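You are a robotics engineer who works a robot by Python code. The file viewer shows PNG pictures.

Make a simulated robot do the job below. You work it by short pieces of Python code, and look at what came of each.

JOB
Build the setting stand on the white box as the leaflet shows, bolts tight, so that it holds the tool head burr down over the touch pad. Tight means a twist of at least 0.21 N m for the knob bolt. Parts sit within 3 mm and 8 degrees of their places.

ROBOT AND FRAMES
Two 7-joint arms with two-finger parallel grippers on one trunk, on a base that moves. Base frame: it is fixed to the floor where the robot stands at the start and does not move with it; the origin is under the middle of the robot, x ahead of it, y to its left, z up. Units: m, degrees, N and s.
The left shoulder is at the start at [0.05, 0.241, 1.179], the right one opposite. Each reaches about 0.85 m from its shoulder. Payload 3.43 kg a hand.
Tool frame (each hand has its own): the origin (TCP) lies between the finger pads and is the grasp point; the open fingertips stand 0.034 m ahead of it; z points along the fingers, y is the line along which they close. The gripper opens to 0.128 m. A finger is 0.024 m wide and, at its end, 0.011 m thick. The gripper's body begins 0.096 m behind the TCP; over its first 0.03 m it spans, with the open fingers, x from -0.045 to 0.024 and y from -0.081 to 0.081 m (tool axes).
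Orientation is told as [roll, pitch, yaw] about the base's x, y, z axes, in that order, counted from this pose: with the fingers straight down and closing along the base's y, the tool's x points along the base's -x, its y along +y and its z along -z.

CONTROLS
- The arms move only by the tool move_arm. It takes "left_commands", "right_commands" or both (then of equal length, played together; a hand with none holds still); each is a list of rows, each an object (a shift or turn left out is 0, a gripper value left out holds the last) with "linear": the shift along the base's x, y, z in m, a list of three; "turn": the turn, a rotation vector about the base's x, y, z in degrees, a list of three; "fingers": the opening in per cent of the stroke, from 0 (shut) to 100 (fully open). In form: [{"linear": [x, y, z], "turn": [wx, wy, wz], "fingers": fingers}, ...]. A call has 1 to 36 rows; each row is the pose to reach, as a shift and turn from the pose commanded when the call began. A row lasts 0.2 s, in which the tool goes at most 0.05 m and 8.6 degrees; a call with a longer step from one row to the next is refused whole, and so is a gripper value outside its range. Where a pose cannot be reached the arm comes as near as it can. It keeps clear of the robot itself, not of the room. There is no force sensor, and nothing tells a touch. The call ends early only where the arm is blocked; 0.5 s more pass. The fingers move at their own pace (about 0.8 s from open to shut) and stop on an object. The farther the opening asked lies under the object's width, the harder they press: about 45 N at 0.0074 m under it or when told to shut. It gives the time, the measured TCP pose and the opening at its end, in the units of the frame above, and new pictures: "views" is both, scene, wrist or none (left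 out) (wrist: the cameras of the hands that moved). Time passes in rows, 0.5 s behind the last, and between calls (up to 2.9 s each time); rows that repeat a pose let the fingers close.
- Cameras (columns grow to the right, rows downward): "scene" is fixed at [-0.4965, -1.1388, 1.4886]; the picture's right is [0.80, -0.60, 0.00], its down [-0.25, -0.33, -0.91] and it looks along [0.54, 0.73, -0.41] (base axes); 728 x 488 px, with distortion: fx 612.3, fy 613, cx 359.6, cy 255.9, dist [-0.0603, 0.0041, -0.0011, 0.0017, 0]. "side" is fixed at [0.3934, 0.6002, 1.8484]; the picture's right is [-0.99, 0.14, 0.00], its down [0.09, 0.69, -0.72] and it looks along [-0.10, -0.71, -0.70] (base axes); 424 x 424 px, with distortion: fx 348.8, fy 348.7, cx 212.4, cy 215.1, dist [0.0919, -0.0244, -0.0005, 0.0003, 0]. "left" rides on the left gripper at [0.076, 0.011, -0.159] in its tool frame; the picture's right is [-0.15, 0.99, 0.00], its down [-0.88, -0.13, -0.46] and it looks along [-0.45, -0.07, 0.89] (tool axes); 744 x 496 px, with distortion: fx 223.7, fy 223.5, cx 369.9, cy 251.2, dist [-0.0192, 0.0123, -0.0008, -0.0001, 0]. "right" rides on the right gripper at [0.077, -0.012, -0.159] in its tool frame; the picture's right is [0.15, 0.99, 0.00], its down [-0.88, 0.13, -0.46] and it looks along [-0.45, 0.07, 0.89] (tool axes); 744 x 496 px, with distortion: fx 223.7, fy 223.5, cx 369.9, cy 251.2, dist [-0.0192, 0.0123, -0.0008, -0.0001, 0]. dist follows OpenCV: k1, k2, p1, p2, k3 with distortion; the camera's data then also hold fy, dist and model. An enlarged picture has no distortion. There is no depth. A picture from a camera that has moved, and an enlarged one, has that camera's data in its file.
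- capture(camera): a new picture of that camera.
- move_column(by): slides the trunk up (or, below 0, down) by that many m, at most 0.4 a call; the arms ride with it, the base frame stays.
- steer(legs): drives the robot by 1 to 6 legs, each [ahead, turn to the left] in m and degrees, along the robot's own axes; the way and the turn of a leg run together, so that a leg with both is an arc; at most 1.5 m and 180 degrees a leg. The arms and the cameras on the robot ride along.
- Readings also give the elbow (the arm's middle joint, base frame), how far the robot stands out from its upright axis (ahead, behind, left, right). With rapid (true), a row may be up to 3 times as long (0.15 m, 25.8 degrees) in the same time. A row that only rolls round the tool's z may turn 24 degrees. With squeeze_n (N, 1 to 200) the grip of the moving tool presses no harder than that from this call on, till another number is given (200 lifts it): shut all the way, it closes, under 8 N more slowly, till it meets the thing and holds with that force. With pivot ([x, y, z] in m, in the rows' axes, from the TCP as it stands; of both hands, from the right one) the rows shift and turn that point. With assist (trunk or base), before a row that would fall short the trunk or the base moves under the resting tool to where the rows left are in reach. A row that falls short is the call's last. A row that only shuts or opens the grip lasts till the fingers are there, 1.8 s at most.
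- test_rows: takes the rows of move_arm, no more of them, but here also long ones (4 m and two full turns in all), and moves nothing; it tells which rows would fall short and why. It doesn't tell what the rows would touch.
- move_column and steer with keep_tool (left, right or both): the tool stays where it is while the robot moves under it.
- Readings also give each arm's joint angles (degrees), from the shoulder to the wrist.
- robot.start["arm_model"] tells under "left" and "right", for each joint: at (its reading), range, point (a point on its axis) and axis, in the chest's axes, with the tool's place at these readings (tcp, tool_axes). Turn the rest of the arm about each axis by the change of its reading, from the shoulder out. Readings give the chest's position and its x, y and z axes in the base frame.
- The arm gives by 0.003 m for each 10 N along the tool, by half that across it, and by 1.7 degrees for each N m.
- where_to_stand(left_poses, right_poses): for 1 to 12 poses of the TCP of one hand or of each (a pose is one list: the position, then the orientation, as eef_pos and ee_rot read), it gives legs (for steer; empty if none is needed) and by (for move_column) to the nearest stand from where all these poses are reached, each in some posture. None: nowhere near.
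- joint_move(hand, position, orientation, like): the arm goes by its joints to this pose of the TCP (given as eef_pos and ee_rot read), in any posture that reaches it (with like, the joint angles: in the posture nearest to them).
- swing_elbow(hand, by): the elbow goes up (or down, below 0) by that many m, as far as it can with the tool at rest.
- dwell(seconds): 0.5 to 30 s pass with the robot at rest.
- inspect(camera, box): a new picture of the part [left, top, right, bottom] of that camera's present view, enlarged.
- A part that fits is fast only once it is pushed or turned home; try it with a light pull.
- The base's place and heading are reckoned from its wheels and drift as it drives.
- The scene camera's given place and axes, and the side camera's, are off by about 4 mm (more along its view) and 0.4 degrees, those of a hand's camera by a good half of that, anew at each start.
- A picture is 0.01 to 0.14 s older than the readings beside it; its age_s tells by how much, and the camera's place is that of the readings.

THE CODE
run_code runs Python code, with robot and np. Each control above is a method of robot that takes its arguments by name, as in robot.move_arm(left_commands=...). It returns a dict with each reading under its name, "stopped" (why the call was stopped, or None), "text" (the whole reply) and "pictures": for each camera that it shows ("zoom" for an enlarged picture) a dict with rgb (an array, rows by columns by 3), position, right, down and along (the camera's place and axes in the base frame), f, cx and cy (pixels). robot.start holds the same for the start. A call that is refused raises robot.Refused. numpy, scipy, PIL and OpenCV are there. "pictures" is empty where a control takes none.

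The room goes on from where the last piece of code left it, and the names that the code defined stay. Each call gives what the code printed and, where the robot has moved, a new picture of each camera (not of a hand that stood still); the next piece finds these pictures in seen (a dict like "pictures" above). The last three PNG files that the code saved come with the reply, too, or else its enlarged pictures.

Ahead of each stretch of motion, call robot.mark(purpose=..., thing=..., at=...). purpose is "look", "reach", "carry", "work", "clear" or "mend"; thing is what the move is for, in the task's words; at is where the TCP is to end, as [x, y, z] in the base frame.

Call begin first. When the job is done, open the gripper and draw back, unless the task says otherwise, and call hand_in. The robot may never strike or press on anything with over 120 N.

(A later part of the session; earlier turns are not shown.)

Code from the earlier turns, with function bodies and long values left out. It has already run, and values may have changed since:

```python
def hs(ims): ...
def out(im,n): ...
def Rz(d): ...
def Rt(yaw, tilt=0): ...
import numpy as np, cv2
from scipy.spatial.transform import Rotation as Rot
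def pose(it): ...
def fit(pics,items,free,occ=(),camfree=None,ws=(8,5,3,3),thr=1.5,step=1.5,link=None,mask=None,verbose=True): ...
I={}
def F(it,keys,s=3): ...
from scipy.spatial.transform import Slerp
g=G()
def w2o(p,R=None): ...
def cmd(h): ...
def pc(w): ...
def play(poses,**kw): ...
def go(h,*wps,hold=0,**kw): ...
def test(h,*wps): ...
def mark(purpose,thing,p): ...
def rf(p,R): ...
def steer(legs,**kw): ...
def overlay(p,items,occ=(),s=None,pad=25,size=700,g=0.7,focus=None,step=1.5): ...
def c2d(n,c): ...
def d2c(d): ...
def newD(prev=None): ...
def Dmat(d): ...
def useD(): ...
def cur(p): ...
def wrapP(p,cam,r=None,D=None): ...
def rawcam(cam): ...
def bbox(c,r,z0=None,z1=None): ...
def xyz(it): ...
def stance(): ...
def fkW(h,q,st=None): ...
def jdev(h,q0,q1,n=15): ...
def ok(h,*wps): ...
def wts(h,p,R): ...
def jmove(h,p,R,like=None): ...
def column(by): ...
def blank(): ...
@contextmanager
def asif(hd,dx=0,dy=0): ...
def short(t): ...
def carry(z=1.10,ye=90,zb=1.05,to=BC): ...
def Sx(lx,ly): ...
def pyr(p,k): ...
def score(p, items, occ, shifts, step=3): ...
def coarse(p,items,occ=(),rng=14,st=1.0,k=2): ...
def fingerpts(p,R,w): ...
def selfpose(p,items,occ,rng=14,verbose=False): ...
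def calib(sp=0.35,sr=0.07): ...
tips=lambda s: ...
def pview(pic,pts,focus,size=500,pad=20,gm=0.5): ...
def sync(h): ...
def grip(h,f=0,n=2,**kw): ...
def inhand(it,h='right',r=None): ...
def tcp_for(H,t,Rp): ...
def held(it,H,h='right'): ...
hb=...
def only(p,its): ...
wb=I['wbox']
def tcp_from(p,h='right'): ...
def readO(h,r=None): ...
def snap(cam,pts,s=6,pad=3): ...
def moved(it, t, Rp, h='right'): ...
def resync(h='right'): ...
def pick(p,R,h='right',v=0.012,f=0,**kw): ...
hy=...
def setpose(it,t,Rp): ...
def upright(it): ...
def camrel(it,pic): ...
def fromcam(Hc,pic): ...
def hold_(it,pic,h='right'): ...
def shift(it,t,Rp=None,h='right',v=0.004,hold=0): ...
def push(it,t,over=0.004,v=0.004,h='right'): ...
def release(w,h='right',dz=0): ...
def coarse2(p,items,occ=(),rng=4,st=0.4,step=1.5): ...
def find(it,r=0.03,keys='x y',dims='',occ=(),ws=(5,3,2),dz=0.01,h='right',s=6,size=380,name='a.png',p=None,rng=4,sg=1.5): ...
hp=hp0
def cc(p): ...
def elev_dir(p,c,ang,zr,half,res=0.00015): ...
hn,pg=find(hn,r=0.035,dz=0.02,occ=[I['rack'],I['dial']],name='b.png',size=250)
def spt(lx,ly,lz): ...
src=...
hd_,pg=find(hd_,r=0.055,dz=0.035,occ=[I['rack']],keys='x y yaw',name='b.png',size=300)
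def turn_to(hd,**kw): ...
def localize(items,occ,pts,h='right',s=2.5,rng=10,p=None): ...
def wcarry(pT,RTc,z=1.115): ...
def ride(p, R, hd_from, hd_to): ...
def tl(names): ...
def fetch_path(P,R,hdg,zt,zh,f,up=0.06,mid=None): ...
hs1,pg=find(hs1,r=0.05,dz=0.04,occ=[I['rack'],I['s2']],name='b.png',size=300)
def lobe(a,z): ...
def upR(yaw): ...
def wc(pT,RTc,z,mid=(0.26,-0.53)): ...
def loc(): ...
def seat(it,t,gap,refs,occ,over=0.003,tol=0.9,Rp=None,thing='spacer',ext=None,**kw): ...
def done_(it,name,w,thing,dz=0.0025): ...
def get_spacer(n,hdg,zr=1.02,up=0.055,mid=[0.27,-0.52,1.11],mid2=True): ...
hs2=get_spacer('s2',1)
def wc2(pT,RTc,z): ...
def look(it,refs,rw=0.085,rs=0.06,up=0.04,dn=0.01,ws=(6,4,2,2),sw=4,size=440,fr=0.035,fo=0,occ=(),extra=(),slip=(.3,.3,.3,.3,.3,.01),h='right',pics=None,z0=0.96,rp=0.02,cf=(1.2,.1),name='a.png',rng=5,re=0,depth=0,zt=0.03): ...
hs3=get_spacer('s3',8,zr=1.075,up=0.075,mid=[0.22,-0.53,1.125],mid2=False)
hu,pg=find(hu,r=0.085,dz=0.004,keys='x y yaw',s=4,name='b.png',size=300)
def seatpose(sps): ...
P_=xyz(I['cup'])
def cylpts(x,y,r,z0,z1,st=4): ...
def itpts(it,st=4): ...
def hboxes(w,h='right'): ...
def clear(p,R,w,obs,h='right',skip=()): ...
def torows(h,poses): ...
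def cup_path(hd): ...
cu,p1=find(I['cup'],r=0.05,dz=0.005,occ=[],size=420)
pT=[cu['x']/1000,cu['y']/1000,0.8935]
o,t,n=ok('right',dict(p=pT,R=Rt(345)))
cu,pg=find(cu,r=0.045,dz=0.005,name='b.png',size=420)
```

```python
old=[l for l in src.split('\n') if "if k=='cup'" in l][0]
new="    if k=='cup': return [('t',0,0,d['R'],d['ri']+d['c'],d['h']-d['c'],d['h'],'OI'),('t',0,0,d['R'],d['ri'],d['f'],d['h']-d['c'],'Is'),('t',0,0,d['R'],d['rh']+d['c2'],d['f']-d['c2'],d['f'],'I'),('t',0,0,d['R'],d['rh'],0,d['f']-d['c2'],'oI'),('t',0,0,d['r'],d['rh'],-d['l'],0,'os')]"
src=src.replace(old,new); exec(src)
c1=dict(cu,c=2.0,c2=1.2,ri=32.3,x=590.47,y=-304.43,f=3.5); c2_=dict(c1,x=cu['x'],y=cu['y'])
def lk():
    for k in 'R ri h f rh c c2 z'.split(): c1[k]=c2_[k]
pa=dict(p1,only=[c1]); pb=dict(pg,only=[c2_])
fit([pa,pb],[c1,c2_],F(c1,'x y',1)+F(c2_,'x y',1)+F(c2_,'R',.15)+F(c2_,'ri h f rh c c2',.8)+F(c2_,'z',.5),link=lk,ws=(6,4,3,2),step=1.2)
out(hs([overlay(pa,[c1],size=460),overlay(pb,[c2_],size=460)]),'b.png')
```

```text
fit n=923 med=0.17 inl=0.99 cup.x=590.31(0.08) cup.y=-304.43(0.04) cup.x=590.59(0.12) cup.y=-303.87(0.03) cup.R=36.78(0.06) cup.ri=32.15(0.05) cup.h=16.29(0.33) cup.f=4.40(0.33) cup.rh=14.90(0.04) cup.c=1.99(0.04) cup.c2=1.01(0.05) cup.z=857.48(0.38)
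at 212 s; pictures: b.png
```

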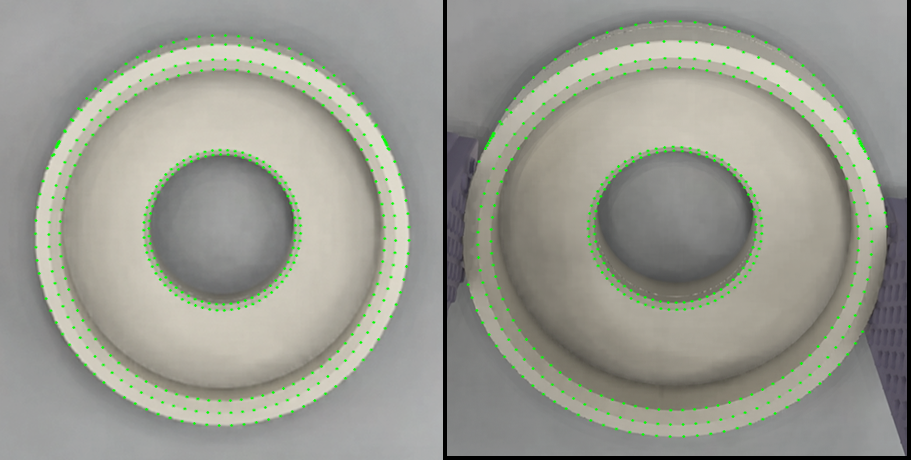

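```python
cu=c2_; cu['l']=7.8; hold_(cu,pg); g.it=cu; print(g.H[0])
tC=np.array([hu['x'],hu['y'],1060.6])/1000
def cpath(yw,hd=None):
    RTc=upR(yw); pT=tC+[0,0,0.0078+0.007]-RTc@g.H[0]; p0,R0_=cmd('right')
    return [dict(p=[p0[0],p0[1],1.118],r=0.03),dict(p=[0.3,-0.53,1.122],R=Slerp([0,1],Rot.from_matrix([R0_,RTc]))(0.5).as_matrix(),r=0.12),dict(p=[pT[0],pT[1],1.122],R=RTc,r=0.008),dict(p=pT,v=0.01)],pT
for yw in(270,250,230):
    w,pT=cpath(yw); o,t,n=ok('right',*w,dict(p=pT-[0,0,.02]),dict(p=pT+[0,0,.015])); print(yw,o,n,pT,'' if o else short(t)[:300])
```

```text
[-0.0001  0.      0.0353]
270 True 25 [ 0.0085 -0.6923  1.1107] 
250 True 25 [ 0.0086 -0.6923  1.1107] 
230 True 25 [ 0.0086 -0.6924  1.1107]
at 212 s; pictures: scene, side
```

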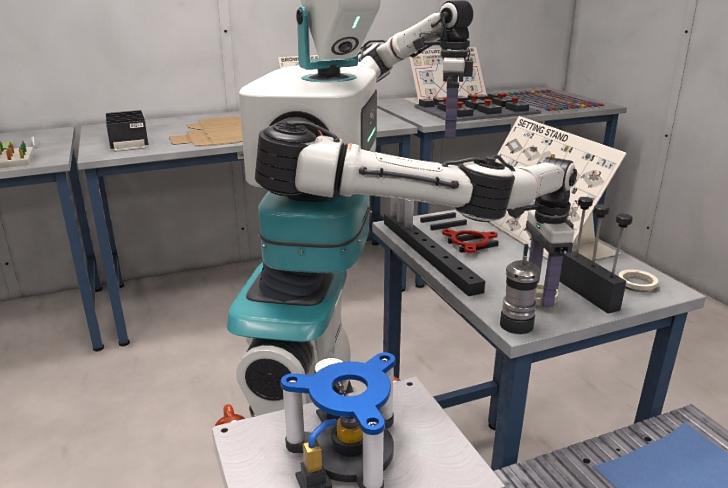

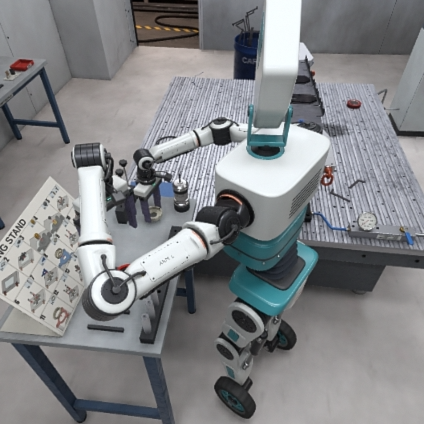

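```python
w,pT=cpath(260); mark('carry','cream cup',pT-[0,0,0.0148]); go('right',*w)
CK_=dict(dn=0.01,up=0.02,rs=0.085,rp=0.045,fr=0.075,fo=0,size=480,cf=(1.5,0.2),rw=0.12,sw=3,zt=0.105)
look(cu,[hu,hb,wb,hs1,hs2,hs3],occ=[hp,hn,hd_,hy],slip=(.3,.3,.3,.5,.5,.01),depth=1.5,rng=7,extra=F(hu,'x y',.7)+F(hu,'yaw',.4),**CK_)
```

```text
t=217.3 stopped=None chest=[ 0.0984 -0.1248  1.2297] base=[0.0957, -0.1263, -44.1]
  right [   6.6 -693.8 1110.9] [ -0.16  -0.21 -99.87] w=72.7 | read-cmd [-1.94 -1.47  0.22] [-0.19  0.09  0.13] q [77.4, 120.6, -61.2, 111.4, -77.4, 104.2, -116.6]
fit n=2933 med=0.37 inl=0.87 cam.tx=-1.86(0.16) cam.ty=1.16(0.21) cam.tz=1.13(0.13) cam.ax=-0.03(0.04) cam.ay=-0.05(0.04) cam.az=-0.07(0.03) slip.x=-0.05(0.05) slip.y=0.10(0.11) slip.z=-0.02(0.28) slip.rx=-0.20(0.11) slip.ry=-0.17(0.12) slip.yaw=-0.00(0.01) slip.d=0.57(0.32) blue.x=8.42(0.05) blue.y=-692.79(0.06) blue.yaw=-90.11(0.04)
  part [   5.76 -694.25 1074.44] rx ry yaw [ -0.39  -0.14 -84.97] inhand [-0.2  0.  35.9]
at 217 s; pictures: scene, right, side, a.png
```

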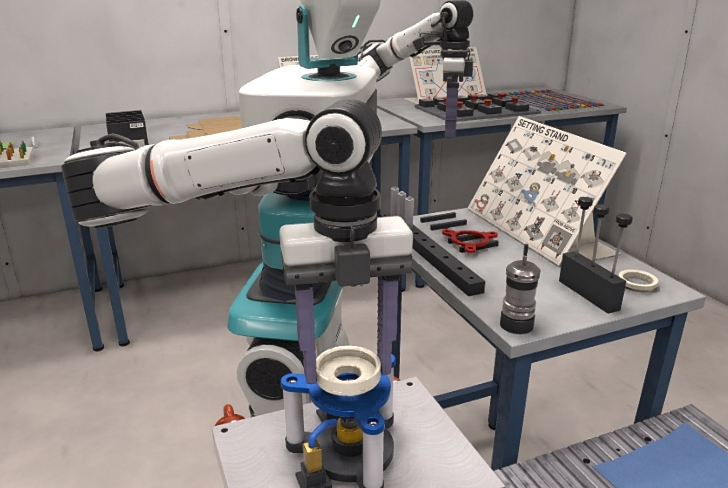

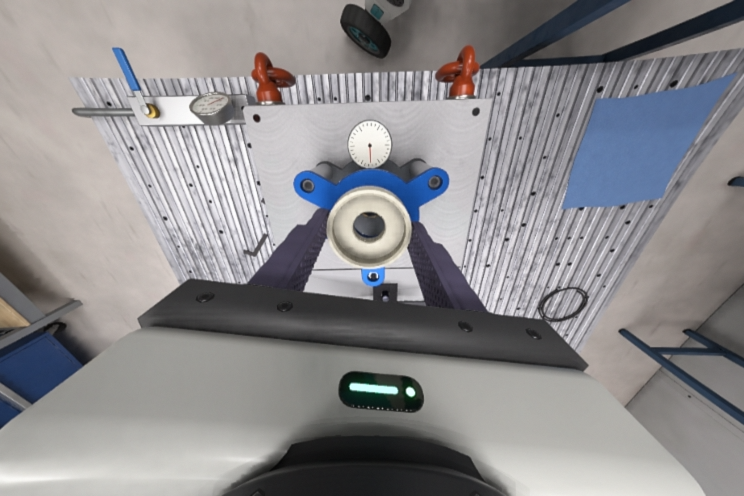

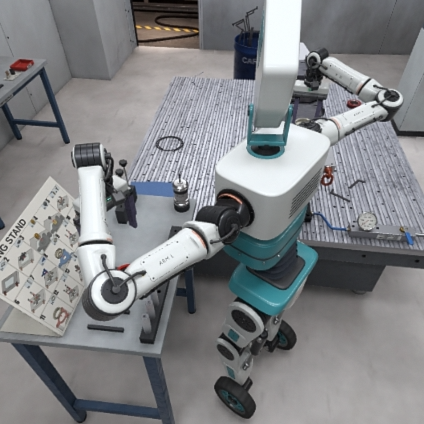

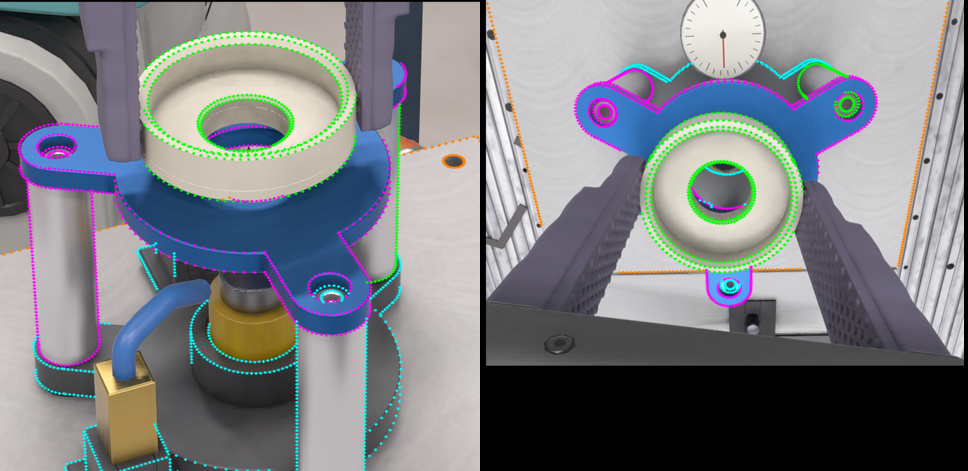

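```python
tC=np.array([hu['x'],hu['y'],1060.6])/1000
r_=seat(cu,tC,0.0097,[hu,hb,wb,hs1,hs2,hs3],[hp,hn,hd_,hy],thing='cream cup',tol=0.6,ext=F(hu,'x y',.7)+F(hu,'yaw',.4),**CK_); print(r_)
```

```text
t=218.2 stopped=None chest=[ 0.0969 -0.1239  1.2266] base=[0.0957, -0.1263, -44.1]
  right [  10.3 -692.8 1106.8] [ -0.06   0.49 -99.87] w=72.7 | read-cmd [-1.01 -1.69  0.26] [ 0.09 -0.26  0.13] q [72.0, 121.6, -58.7, 111.3, -75.0, 101.4, -116.8]
fit n=2851 med=0.39 inl=0.88 cam.tx=-3.21(0.17) cam.ty=1.36(0.17) cam.tz=0.93(0.12) cam.ax=0.01(0.04) cam.ay=0.04(0.04) cam.az=0.04(0.03) slip.x=-0.00(0.04) slip.y=-0.00(0.05) slip.z=-0.02(0.11) slip.rx=-0.05(0.10) slip.ry=0.08(0.12) slip.yaw=-0.00(0.01)
  part [   9.29 -692.01 1070.93] rx ry yaw [  0.25  -0.27 -84.87] inhand [-0.3  0.  35.9]
err [0.8684 0.7801]
t=218.8 stopped=None chest=[ 0.097  -0.1238  1.2267] base=[0.0957, -0.1263, -44.1]
  right [  10.4 -693.  1107.3] [ -0.26   0.09 -99.87] w=72.7 | read-cmd [-0.17 -1.24  1.4 ] [-0.01 -0.27  0.13] q [72.0, 121.8, -58.8, 111.5, -75.4, 101.2, -117.0]
fit n=2879 med=0.36 inl=0.87 cam.tx=-3.27(0.15) cam.ty=2.04(0.16) cam.tz=0.57(0.12) cam.ax=0.03(0.04) cam.ay=0.06(0.03) cam.az=-0.05(0.03) slip.x=0.01(0.04) slip.y=0.02(0.05) slip.z=0.08(0.11) slip.rx=0.04(0.10) slip.ry=-0.06(0.12) slip.yaw=0.00(0.01)
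  part [   7.89 -693.4  1070.61] rx ry yaw [ -0.18  -0.04 -84.87] inhand [-0.2  0.  35.8]
err [-0.5371 -0.6108]
False
at 219 s; pictures: scene, right, side, a.png
```

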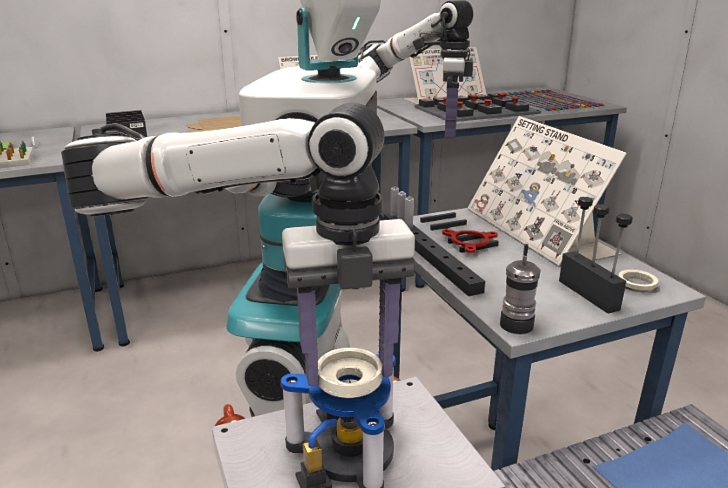

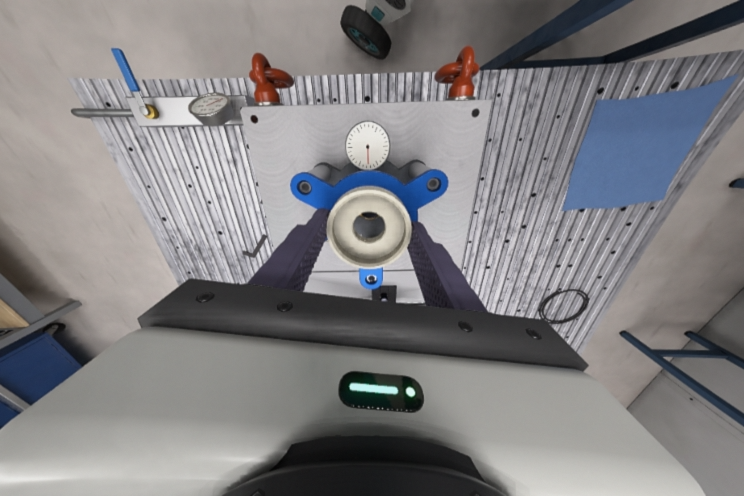

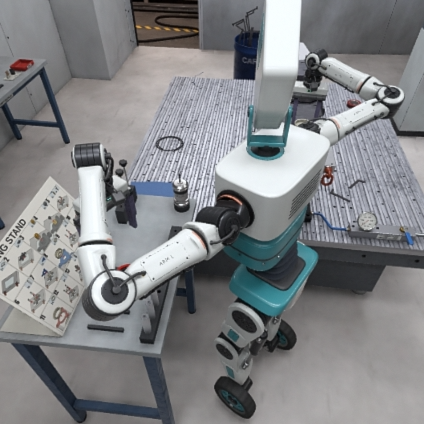

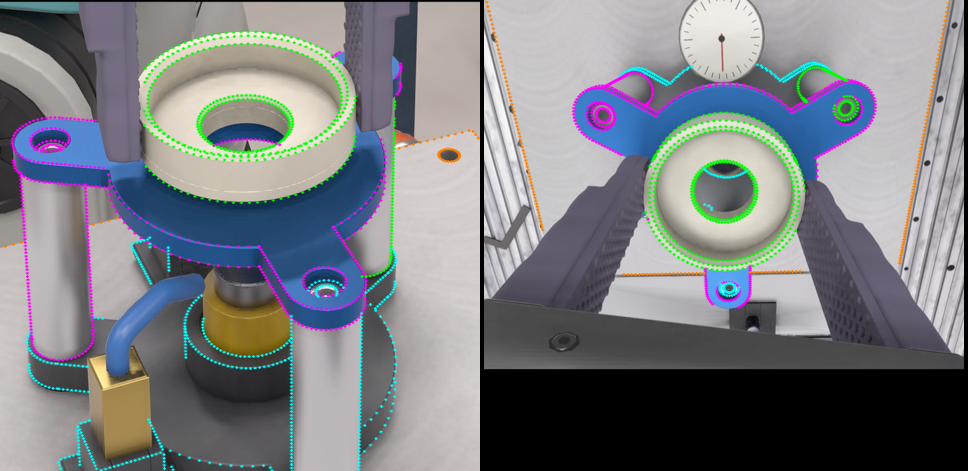

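```python
mark('work','cream cup',cmd('right')[0]-[0,0,0.01]); push(cu,tC,over=0.003)
look(cu,[hu,hb,wb,hs1,hs2,hs3],occ=[hp,hn,hd_,hy],extra=F(hu,'x y',.7)+F(hu,'yaw',.4),slip=(.3,.3,.7,.5,.5,.1),name='b.png',**CK_); print('end err',(xyz(cu)-tC)*1000)
```

```text
t=220.0 stopped=None chest=[ 0.0977 -0.124   1.2269] base=[0.0957, -0.1263, -44.1]
  right [  11.  -693.1 1096.7] [ -0.36  -0.01 -99.77] w=72.7 | read-cmd [-0.17 -1.93  3.82] [-0.09 -0.15  0.23] q [71.9, 122.0, -60.8, 112.3, -76.0, 99.2, -116.7]
fit n=2820 med=0.41 inl=0.85 cam.tx=-1.04(0.17) cam.ty=0.39(0.22) cam.tz=1.63(0.13) cam.ax=0.18(0.05) cam.ay=-0.01(0.04) cam.az=0.06(0.03) slip.x=0.00(0.04) slip.y=0.07(0.05) slip.z=0.22(0.12) slip.rx=0.05(0.10) slip.ry=0.03(0.12) slip.yaw=-0.00(0.10) blue.x=8.90(0.05) blue.y=-692.85(0.07) blue.yaw=-90.09(0.04)
  part [   9.23 -692.69 1060.1 ] rx ry yaw [ -0.02   0.14 -85.  ] inhand [-0.1  0.  35.6]
end err [ 0.8088  0.0962 -0.4951]
at 220 s; pictures: scene, right, side, b.png
```

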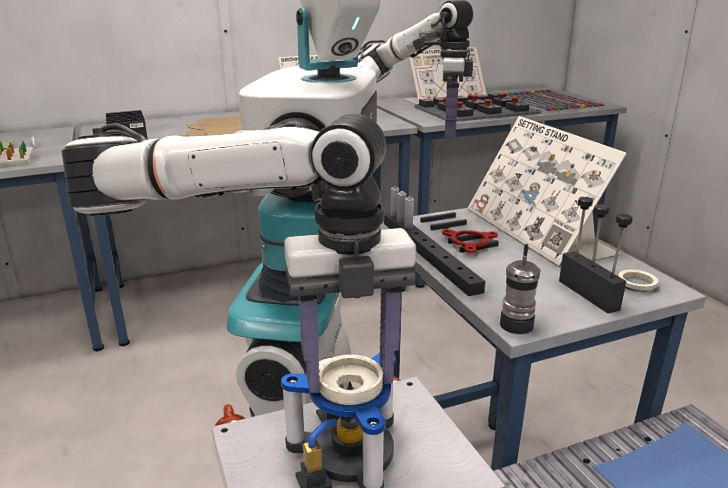

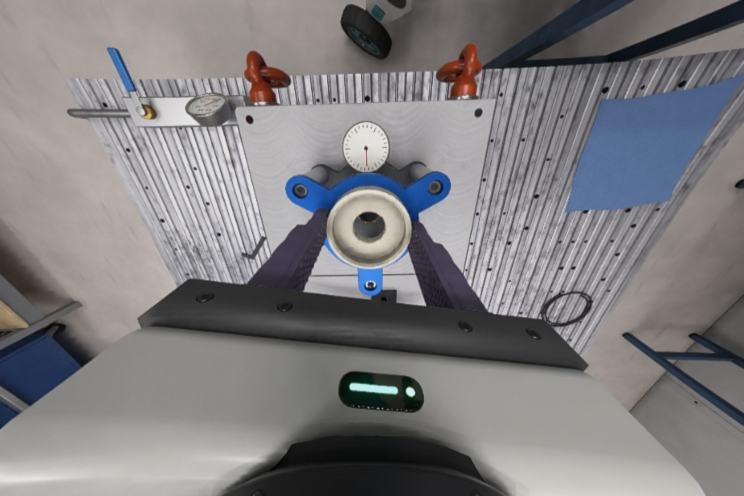

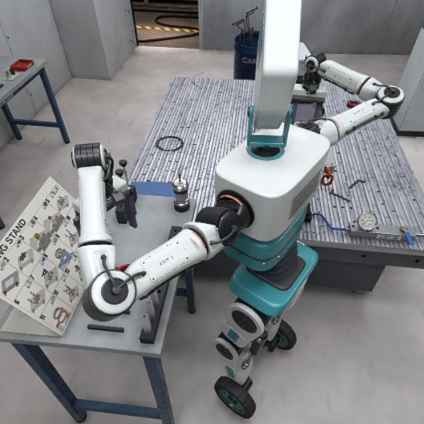

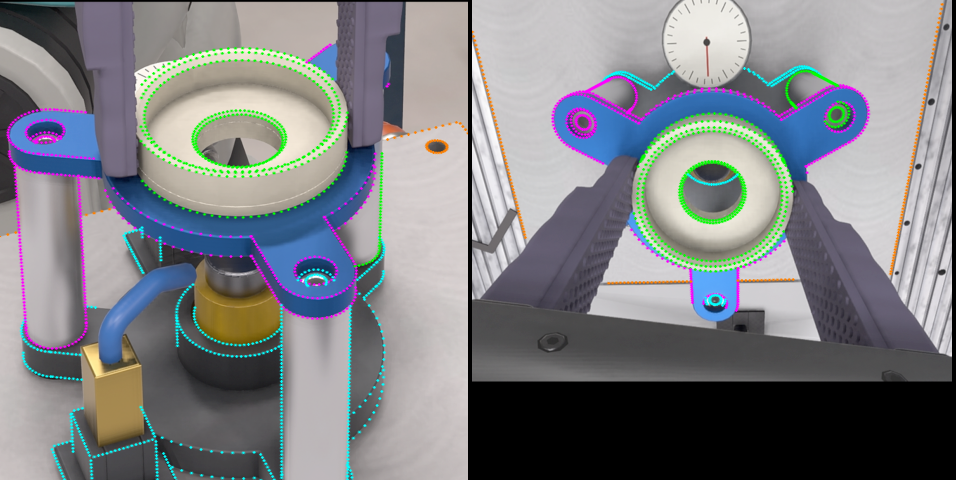

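```python
cu['z']=1060.6
done_(cu,'cup',0.088,'cream cup')
def sp_path(n,hdg,up,yaw=270,zr=1.08,via=()):
    P=xyz(I[n]); p0,R0_=cmd('right'); pa,Ra=ride([P[0],P[1],zr],Rt(yaw),stance()[2],hdg); sl=Slerp([0,1],Rot.from_matrix([R0_,Ra]))
    w=[dict(p=p0+[0,0,up],r=0.006,v=0.03)]+list(via)
    return w+[dict(p=[0.27,-0.50,1.118],R=sl(0.5).as_matrix(),r=0.1),dict(p=pa,R=Ra,f=pc(0.038))]
for hd in(5,10,15):
    o,t,n=ok('right',*sp_path('s4',hd,0.028)); print(hd,o,n,'' if o else short(t)[:200])
    with asif(hd):
        P=xyz(I['s4']); p0=cmd('right')[0]; pm,_=ride([0.27,-0.5,1.118],Rt(0),hd,-30.4)
        o,t,n=ok('right',dict(p=p0+[0,0,.028]),dict(p=pm),dict(p=[P[0],P[1],1.08],R=Rt(270)),dict(p=[P[0],P[1],0.933]),dict(p=[P[0],P[1],1.10]))
        print('   pick',o,'' if o else short(t)[:200])
```

```text
t=220.7 stopped=None chest=[ 0.0977 -0.1245  1.2267] base=[0.0958, -0.1263, -44.1]
  right [  11.2 -693.1 1096.5] [ -0.76   0.19 -99.87] w=87.7 | read-cmd [ 0.05 -1.98  1.12] [0.17 0.21 0.13] q [71.6, 121.7, -60.5, 112.2, -76.0, 99.6, -116.5]
5 False 20 row 20 (row 20: the arm would meet the robot's body; short by 0.013 m and 0.0 degrees; no clear posture reaches the last pose from here; it does with the tool turned by [15.0, -1.0, 0.0] degrees about
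   pick False row 19, 20, 21, 22, 23, 24, 25 (row 19: the arm would meet the robot's body; short by 0.029 m and 1.0 degrees; no clear posture reaches the last pose from here; it does with the tool turned by [15.0, 
10 True 19 
   pick True 
15 True 19 
   pick True
at 221 s; pictures: scene, right, side
```

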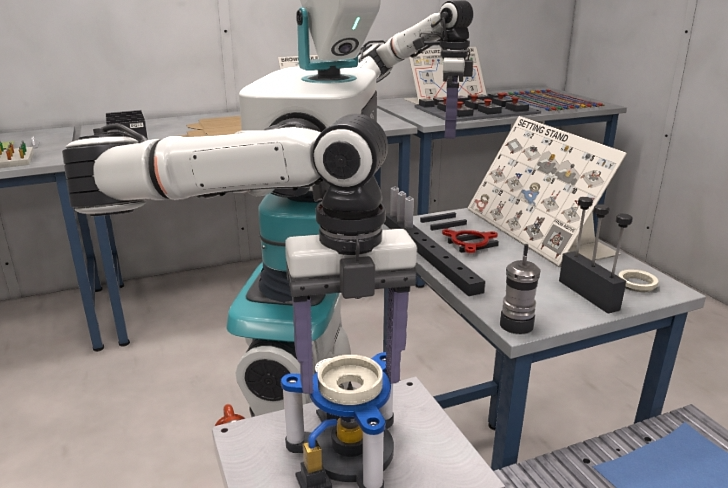

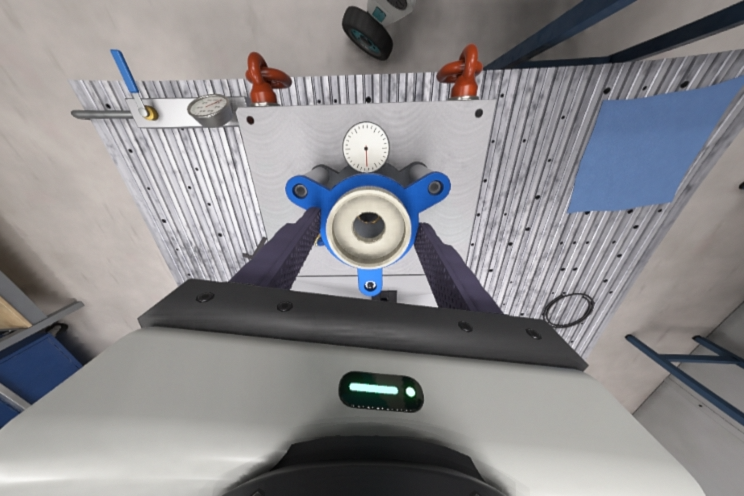

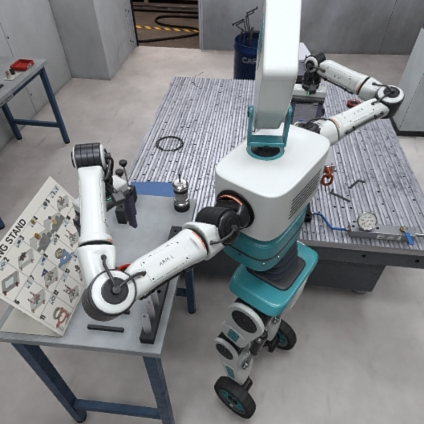

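```python
def get_sp(n,hdg,up,via=(),zg=0.933):
    P=xyz(I[n]); mark('reach','upper spacer',[P[0],P[1],zg]); w=sp_path(n,hdg,up,via=via)
    o,t,nn=ok('right',*w); assert o,t
    go('right',*w); turn_to(hdg); loc()
    nb=[I[k] for k in g.left if k!=n and k[0]=='s']
    it,p1=find(I[n],r=0.05,dz=0.04,occ=[I['rack']]+nb,size=300)
    pT=[it['x']/1000,it['y']/1000,zg]; resync(); o,t,nn=ok('right',dict(p=pT,R=Rt(270))); assert o,t
    assert np.linalg.norm((cmd('right')[0]-pT)[:2])<0.02
    pick(pT,Rt(270),v=0.026)
    it,pg=find(it,r=0.05,dz=0.04,occ=[I['rack']]+nb,name='b.png',size=400); hold_(it,pg); print('in hand',g.H[0]*1000,g.last['right_width'])
    g.left.remove(n); g.it=it; return it
hs4=get_sp('s4',14,0.028)
```

```text
t=225.4 stopped=None chest=[ 0.0973 -0.1238  1.2267] base=[0.0957, -0.1263, -44.1]
  right [ 526.9 -202.1 1082.7] [  -0.26   -0.48 -134.47] w=37.6 | read-cmd [ 1.96 -1.74  2.68] [-0.16  0.52 -0.1 ] q [100.7, -8.9, -85.4, 74.2, -80.2, 95.9, 8.0]
t=228.0 stopped=None chest=[ 0.0974 -0.1242  1.2267] base=[0.0983, -0.1182, 0.2]
  left [ 315.9  338.3 1164.6] [ 0.08 -0.24 15.03] w=127.8 | read-cmd [0. 0. 0.] [0. 0. 0.] q [154.9, 83.9, -120.8, 122.2, -65.6, 114.8, -137.2]
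  right [ 480.4  109.6 1081.3] [ -0.16  -0.21 -89.87] w=37.6 | read-cmd [0. 0. 0.] [0. 0. 0.] q [100.7, -8.7, -85.4, 74.5, -80.3, 95.8, 8.1]
stance [ 0.1229 -0.1033 14.9517  1.2261]
fit n=740 med=0.29 inl=0.96 D.x=-2.78(0.70) D.y=-8.15(0.74) D.yaw=-0.05(0.08)
  cam 0 [ 0.    0.15 -0.32] [-0.012  0.015  0.01 ]
  D change [-0.09, -0.06, -0.05] score 1.72 stance [ 0.1228 -0.1034 14.898   1.2261]
fit n=209 med=0.23 inl=0.83 s4.x=478.45(0.05) s4.y=107.64(0.09)
t=230.6 stopped=None chest=[ 0.0973 -0.1239  1.2267] base=[0.0983, -0.1182, 0.3]
  right [478.2 108.7 935.4] [  0.04   0.09 -89.9 ] w=21.3 | read-cmd [-0.24  1.08  2.38] [ 0.09 -0.04  0.1 ] q [87.3, -7.0, -97.4, 78.5, -91.2, 82.5, 10.7]
fit n=77 med=0.47 inl=0.78 s4.x=477.32(0.07) s4.y=107.82(0.06)
in hand [-0.3262 -0.0306 54.5692] 0.0213
at 231 s; pictures: scene, right, left, side, a.png, b.png
```

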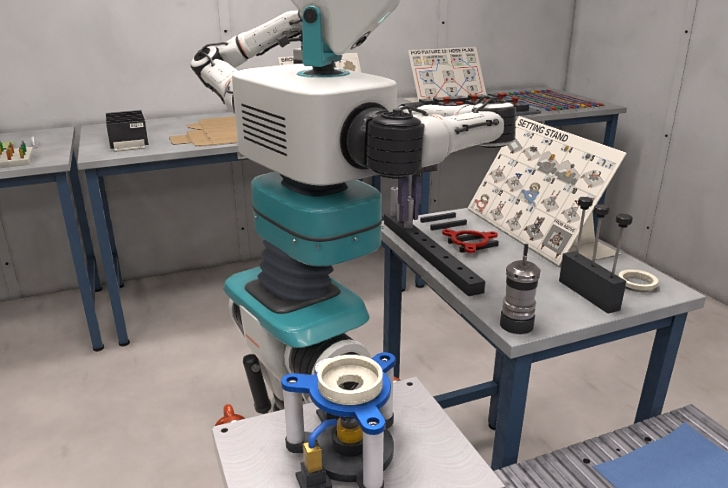

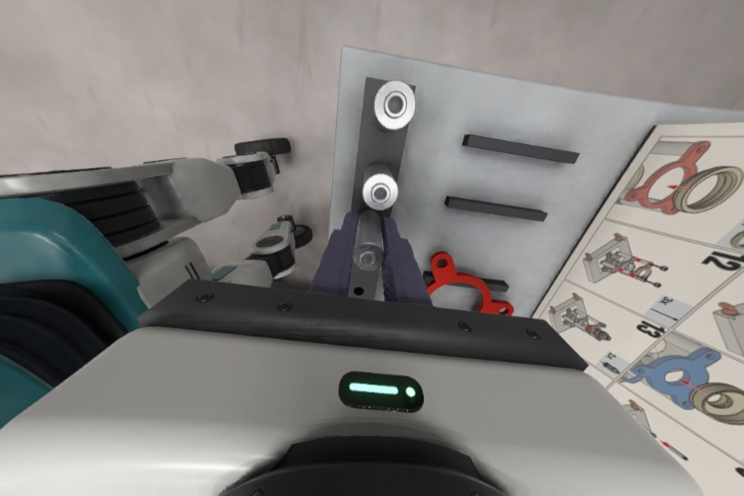

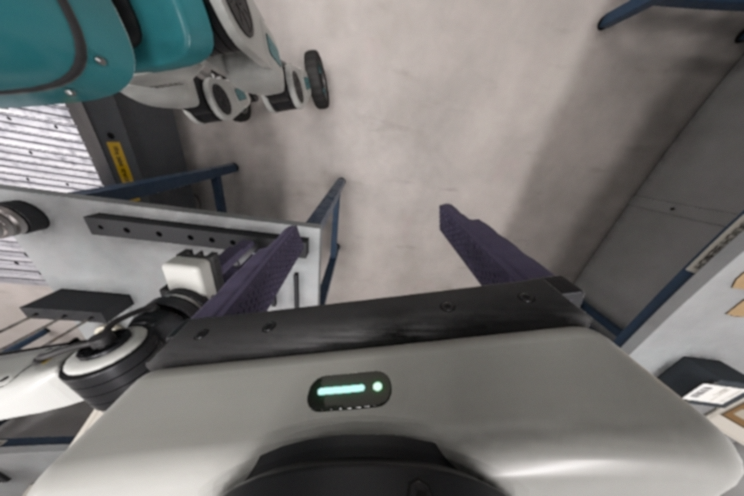

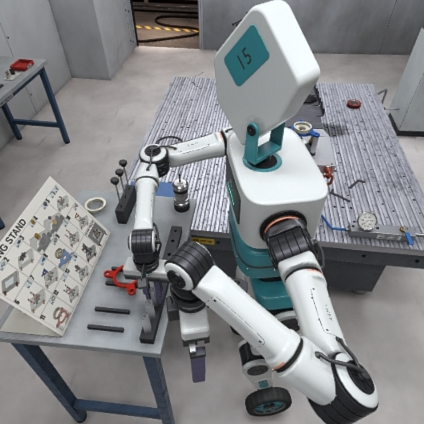

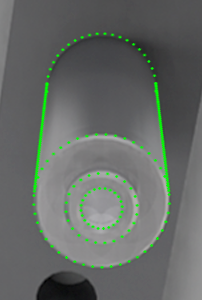

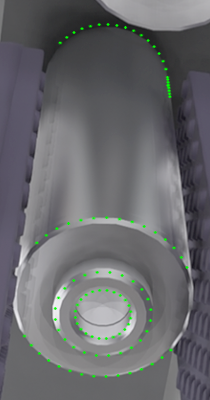

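```python
def ulobe(a,z=1060.6):
    t,R=pose(hu); p=t+Rz(hu['yaw'])@np.array([68*np.cos(np.radians(a)),68*np.sin(np.radians(a)),0])/1000; p[2]=z/1000; return p
def sp_carry(a,yw,via,zc=1.128):
    RTc=upR(yw); pT=ulobe(a)+[0,0,0.0037+0.006]-RTc@g.H[0]; R0_=cmd('right')[1]; sl=Slerp([0,1],Rot.from_matrix([R0_,RTc]))
    w=[dict(p=[0.27,-0.51,1.118],R=sl(0.6).as_matrix(),r=0.1)]
    for v in via: w.append(dict(p=[v[0],v[1],zc],R=RTc,r=v[2]))
    return w+[dict(p=[pT[0],pT[1],zc],R=RTc,v=0.025,r=0.003),dict(p=pT,v=0.008)],pT
for a,via in((240,[(-0.045,-0.585,0.035)]),(0,[(0.10,-0.755,0.04)]),(120,[])):
  for hd in(-25,-30,-35,-40,-45):
    with asif(hd):
        w,pT=sp_carry(a,180,via); p0=cmd('right')[0]
        o,t,n=ok('right',dict(p=[p0[0],p0[1],1.11]),*w,dict(p=pT-[0,0,.014]),dict(p=pT+[0,0,.06])); print(a,hd,o,n,pT,'' if o else short(t)[:200])
```

```text
240 -25 True 28 [-0.0496 -0.6588  1.1249] 
240 -30 True 27 [-0.0496 -0.6588  1.1249] 
240 -35 True 27 [-0.0496 -0.6588  1.1249] 
240 -40 True 26 [-0.0496 -0.6588  1.1249] 
240 -45 True 25 [-0.0496 -0.6588  1.1249] 
0 -25 True 28 [ 0.0091 -0.7609  1.1249] 
0 -30 True 28 [ 0.0091 -0.7609  1.1249] 
0 -35 False 27 [ 0.0091 -0.7609  1.1249] row 20, 21, 22, 23, 24, 25, 26, 27 (row 20: joint 6 at its end; short by 0.008 m and 0.0 degrees
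0 -40 False 26 [ 0.0091 -0.7609  1.1249] row 22, 24 (row 22: joint 6 at its end; short by 0.008 m and 0.0 degrees
0 -45 True 25 [ 0.0091 -0.7609  1.1249] 
120 -25 True 28 [ 0.0682 -0.659   1.1249] 
120 -30 True 27 [ 0.0682 -0.659   1.1249] 
120 -35 True 27 [ 0.0682 -0.659   1.1249] 
120 -40 True 26 [ 0.0682 -0.659   1.1249] 
120 -45 True 25 [ 0.0682 -0.659   1.1249]
at 231 s; pictures: scene, side
```

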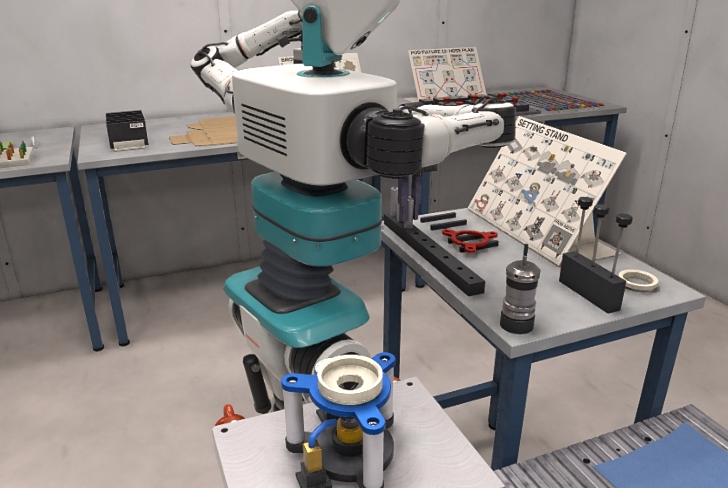

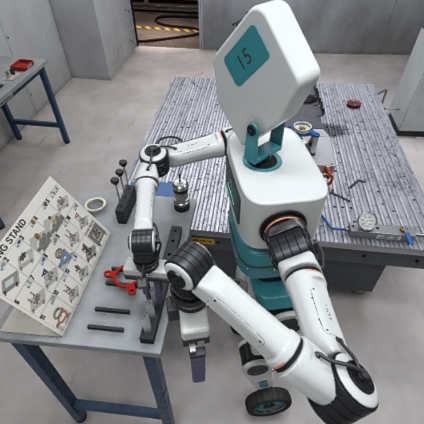

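```python
def put_sp(it,a,via,hd,yw=180,occ=()):
    mark('carry','upper spacer',ulobe(a)-upR(yw)@g.H[0]); p0,_=cmd('right')
    go('right',dict(p=p0+[0,0,0.008],v=0.008,r=0.002),dict(p=[p0[0],p0[1],1.105])); turn_to(hd); loc()
    w,pT=sp_carry(a,yw,via); o,t,n=ok('right',*w,dict(p=pT-[0,0,.014])); assert o,t
    go('right',*w)
    look(it,UREF,occ=[hp,hn,hd_,hy]+list(occ),slip=(.3,.3,.3,.5,.5,.01),depth=1.5,rng=7,extra=F(hu,'x y',.7)+F(hu,'yaw',.4),**UK); print('target',ulobe(a)*1000)
UREF=[hu,cu,hb,wb,hs1,hs2,hs3]
UK=dict(dn=0.008,up=0.085,rs=0.085,rp=0.015,fr=0.03,fo=0.003,size=420,cf=(1.5,0.2),rw=0.11,sw=3,zt=0.12)
put_sp(hs4,240,[(-0.045,-0.585,0.035)],-33)
```

```text
t=232.4 stopped=None chest=[ 0.0972 -0.1239  1.2267] base=[0.0982, -0.1182, 0.3]
  right [ 478.9  106.7 1108.3] [ -0.26   0.19 -89.9 ] w=21.2 | read-cmd [ 0.48 -0.94  3.28] [0.19 0.26 0.1 ] q [103.1, -7.1, -83.5, 75.2, -78.4, 97.8, 8.9]
t=235.3 stopped=None chest=[ 0.0973 -0.124   1.2267] base=[0.0977, -0.1271, -46.3]
  left [ 573.4   68.5 1166.7] [  0.21  -0.14 -30.7 ] w=127.8 | read-cmd [0. 0. 0.] [0. 0. 0.] q [154.7, 83.9, -120.7, 122.1, -65.7, 114.8, -137.2]
  right [ 519.6 -218.2 1108.3] [  -0.06    0.12 -136.7 ] w=21.2 | read-cmd [0. 0. 0.] [0. 0. 0.] q [103.1, -7.2, -83.5, 75.2, -78.5, 97.7, 8.9]
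stance [  0.1228  -0.1031 -32.6738   1.2261]
fit n=491 med=0.22 inl=0.97 D.x=-3.83(0.64) D.y=-7.25(0.82) D.yaw=-1.20(0.06)
  cam 0 [-0.01 -0.21  0.39] [ 0.013 -0.003  0.001]
  D change [-1.05, 0.89, -0.08] score 2.15 stance [  0.1217  -0.1022 -32.7535   1.2261]
t=239.8 stopped=None chest=[ 0.0967 -0.1251  1.2266] base=[0.0977, -0.1271, -46.3]
  right [ -51.8 -659.7 1125.9] [  0.01   0.04 179.95] w=21.2 | read-cmd [-2.18 -0.92  1.01] [-0.02 -0.06 -0.05] q [71.4, 131.1, -57.6, 114.3, -71.2, 101.1, -44.4]
fit n=2900 med=0.43 inl=0.83 cam.tx=1.97(0.14) cam.ty=-1.74(0.12) cam.tz=-0.27(0.13) cam.ax=0.10(0.03) cam.ay=-0.03(0.03) cam.az=-0.28(0.03) slip.x=-0.05(0.12) slip.y=0.09(0.12) slip.z=0.01(0.28) slip.rx=-0.09(0.18) slip.ry=0.11(0.12) slip.yaw=-0.00(0.01) slip.d=-0.01(0.34) blue.x=8.78(0.04) blue.y=-692.91(0.05) blue.yaw=-90.02(0.04)
  part [ -51.28 -662.21 1070.19] rx ry yaw [  0.02   0.01 -89.77] inhand [-0.4 -0.1 54.5]
target [ -50.0942 -658.8937 1060.6   ]
at 240 s; pictures: scene, right, left, side, a.png
```

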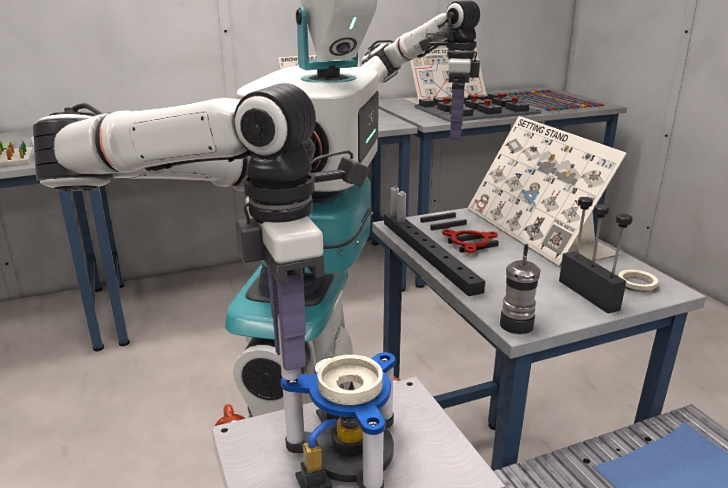

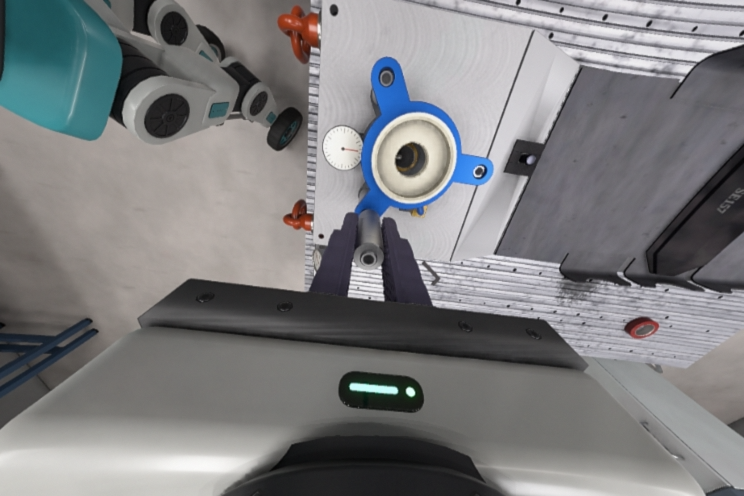

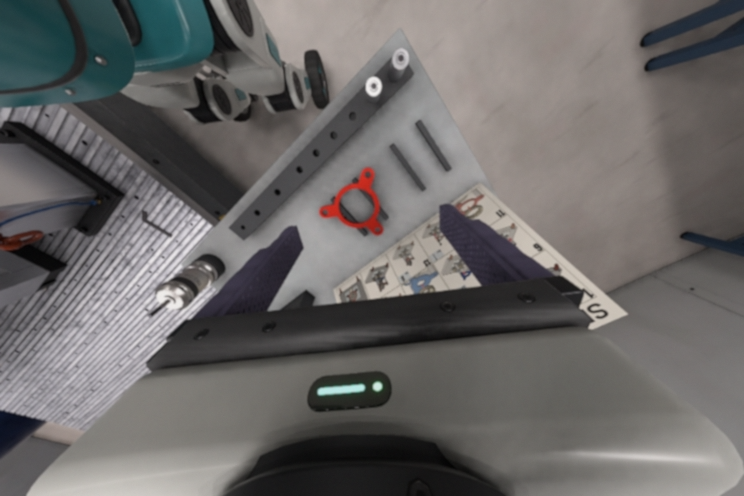

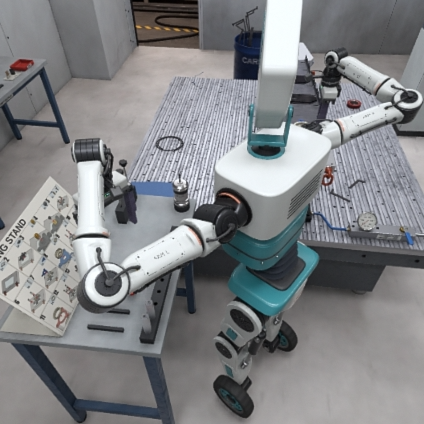

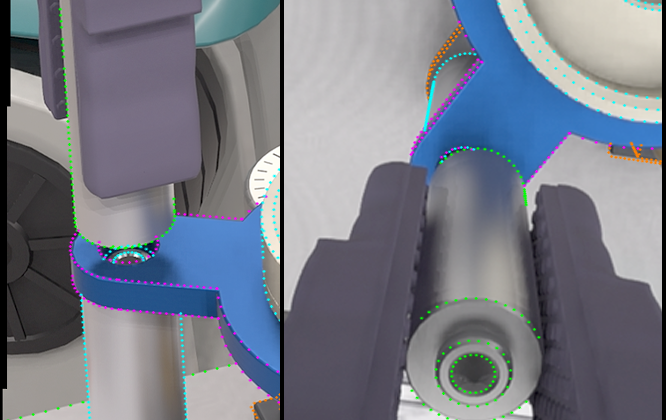

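```python
UX=F(hu,'x y',.7)+F(hu,'yaw',.4)
r_=seat(hs4,ulobe(240),0.0055,UREF,[hp,hn,hd_,hy],thing='upper spacer',tol=1.0,ext=F(hu,'x y',.7)+F(hu,'yaw',.4),**UK); print(r_)
```

```text
t=240.5 stopped=None chest=[ 0.0966 -0.1251  1.2266] base=[0.0977, -0.1271, -46.3]
  right [ -49.9 -656.  1121.8] [  0.01   0.04 179.95] w=21.2 | read-cmd [-1.49 -0.51  0.99] [ 0.   -0.05 -0.05] q [71.7, 131.5, -58.3, 115.5, -71.2, 100.4, -43.7]
fit n=2866 med=0.42 inl=0.82 cam.tx=1.77(0.13) cam.ty=0.13(0.11) cam.tz=0.64(0.12) cam.ax=-0.07(0.03) cam.ay=0.03(0.03) cam.az=-0.15(0.03) slip.x=-0.01(0.07) slip.y=-0.04(0.12) slip.z=-0.03(0.16) slip.rx=-0.05(0.16) slip.ry=-0.01(0.11) slip.yaw=0.00(0.01)
  part [ -49.38 -658.7  1066.11] rx ry yaw [ -0.05   0.01 -89.77] inhand [-0.4 -0.  54.6]
err [0.7102 0.1927]
t=241.6 stopped=None chest=[ 0.0978 -0.1233  1.2277] base=[0.0977, -0.1271, -46.3]
  right [ -50.  -656.2 1115.5] [  0.11   0.04 179.95] w=21.2 | read-cmd [-0.92 -0.56  3.21] [-0.1  -0.05 -0.05] q [72.0, 131.7, -59.5, 115.9, -71.8, 99.4, -43.9]
fit n=2873 med=0.40 inl=0.82 cam.tx=3.92(0.13) cam.ty=0.75(0.11) cam.tz=0.93(0.12) cam.ax=-0.01(0.03) cam.ay=-0.09(0.03) cam.az=-0.16(0.03) slip.x=-0.09(0.07) slip.y=0.13(0.11) slip.z=0.04(0.18) slip.rx=-0.27(0.15) slip.ry=-0.08(0.11) slip.yaw=-0.00(0.10) blue.x=8.75(0.04) blue.y=-692.95(0.05) blue.yaw=-90.06(0.04)
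  part [ -50.2  -658.54 1060.84] rx ry yaw [ -0.4    0.04 -89.79] inhand [-0.5 -0.  54.5]
end err [-0.103   0.3497  0.2421]
True
at 242 s; pictures: scene, right, side, a.png, b.png
```

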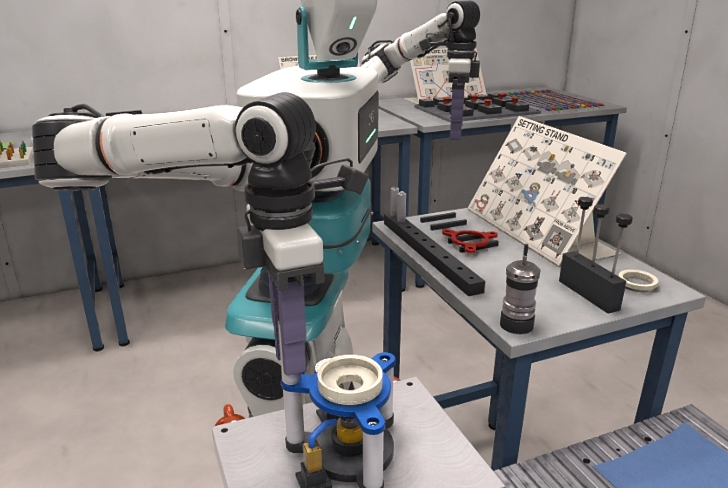

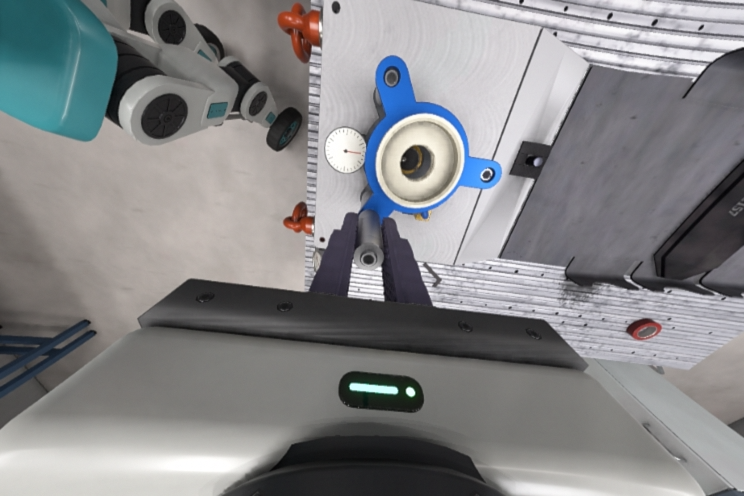

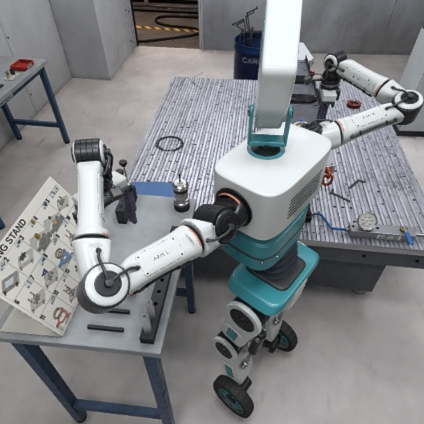

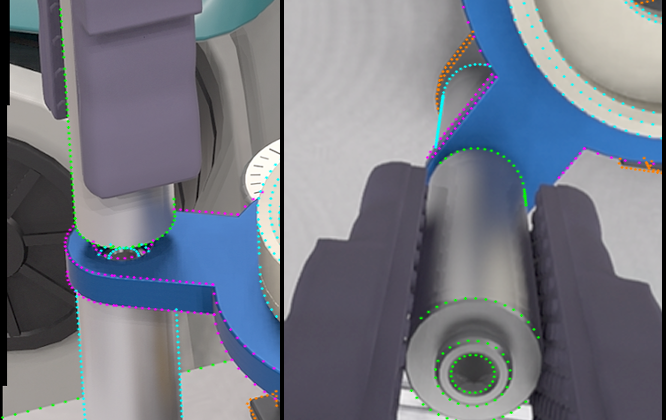

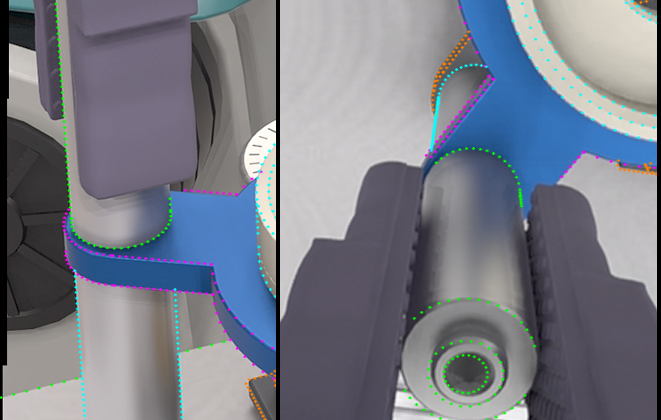

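```python
hs4['z']=1060.6
done_(hs4,'s4',0.04,'upper spacer')
def sp_path(n,hdg,up,yaw=270,zr=1.08,via=()):
    P=xyz(I[n]); p0,R0_=cmd('right'); pa,Ra=ride([P[0],P[1],zr],Rt(yaw),stance()[2],hdg); sl=Slerp([0,1],Rot.from_matrix([R0_,Ra]))
    w=[dict(p=p0+np.array(up),r=0.012,v=0.025)]+list(via)
    return w+[dict(p=[0.27,-0.51,1.118],R=sl(0.4).as_matrix(),r=0.1),dict(p=pa,R=Ra,f=pc(0.038))]
hs5=get_sp('s5',20,[0.045,0,0.012])
```

```text
t=242.5 stopped=None chest=[ 0.0982 -0.124   1.2273] base=[0.0977, -0.1271, -46.3]
  right [ -50.2 -656.4 1114.9] [  0.11  -0.06 179.95] w=40.4 | read-cmd [-1.09 -0.71  0.11] [-0.1   0.05 -0.05] q [71.9, 131.8, -59.6, 116.1, -71.8, 99.3, -43.9]
t=247.1 stopped=None chest=[ 0.0982 -0.124   1.2276] base=[0.0977, -0.1271, -46.3]
  right [ 540.9 -231.5 1077.8] [  -0.27   -0.08 -143.15] w=38.1 | read-cmd [ 0.51 -0.36 -2.21] [ 0.17  0.22 -0.4 ] q [98.6, -9.2, -84.1, 69.6, -83.4, 97.1, 9.8]
t=249.9 stopped=None chest=[ 0.0984 -0.1243  1.2276] base=[0.0975, -0.1222, 5.7]
  left [ 274.5  354.5 1166.3] [ 0.17 -0.13 20.15] w=127.8 | read-cmd [0. 0. 0.] [0. 0. 0.] q [157.3, 83.6, -123.5, 122.0, -65.6, 114.5, -137.4]
  right [ 483.3  146.6 1076.7] [  0.04  -0.21 -90.65] w=38.1 | read-cmd [0. 0. 0.] [0. 0. 0.] q [98.7, -9.4, -84.2, 69.3, -83.5, 97.3, 9.3]
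stance [ 0.1227 -0.1023 20.4425  1.227 ]
fit n=501 med=0.33 inl=0.91 D.x=-3.01(0.74) D.y=-8.14(0.79) D.yaw=0.08(0.09)
  cam 0 [ 0.01  0.13 -0.21] [-0.006  0.01   0.002]
  D change [0.82, -0.89, 0.09] score 1.74 stance [ 0.1236 -0.1032 20.5327  1.227 ]
fit n=205 med=0.22 inl=0.85 s5.x=478.54(0.05) s5.y=152.33(0.09)
t=252.5 stopped=None chest=[ 0.0982 -0.124   1.2276] base=[0.0975, -0.1222, 5.7]
  right [478.4 153.3 934.7] [  0.14   0.19 -89.67] w=21.2 | read-cmd [-0.15  1.01  1.67] [ 0.19 -0.14  0.33] q [85.5, -8.4, -95.2, 71.9, -93.0, 84.1, 10.8]
fit n=89 med=0.58 inl=0.71 s5.x=480.20(0.08) s5.y=151.64(0.06)
in hand [-0.9108  0.0792 55.1659] 0.0212
at 253 s; pictures: scene, right, left, side, a.png, b.png
```

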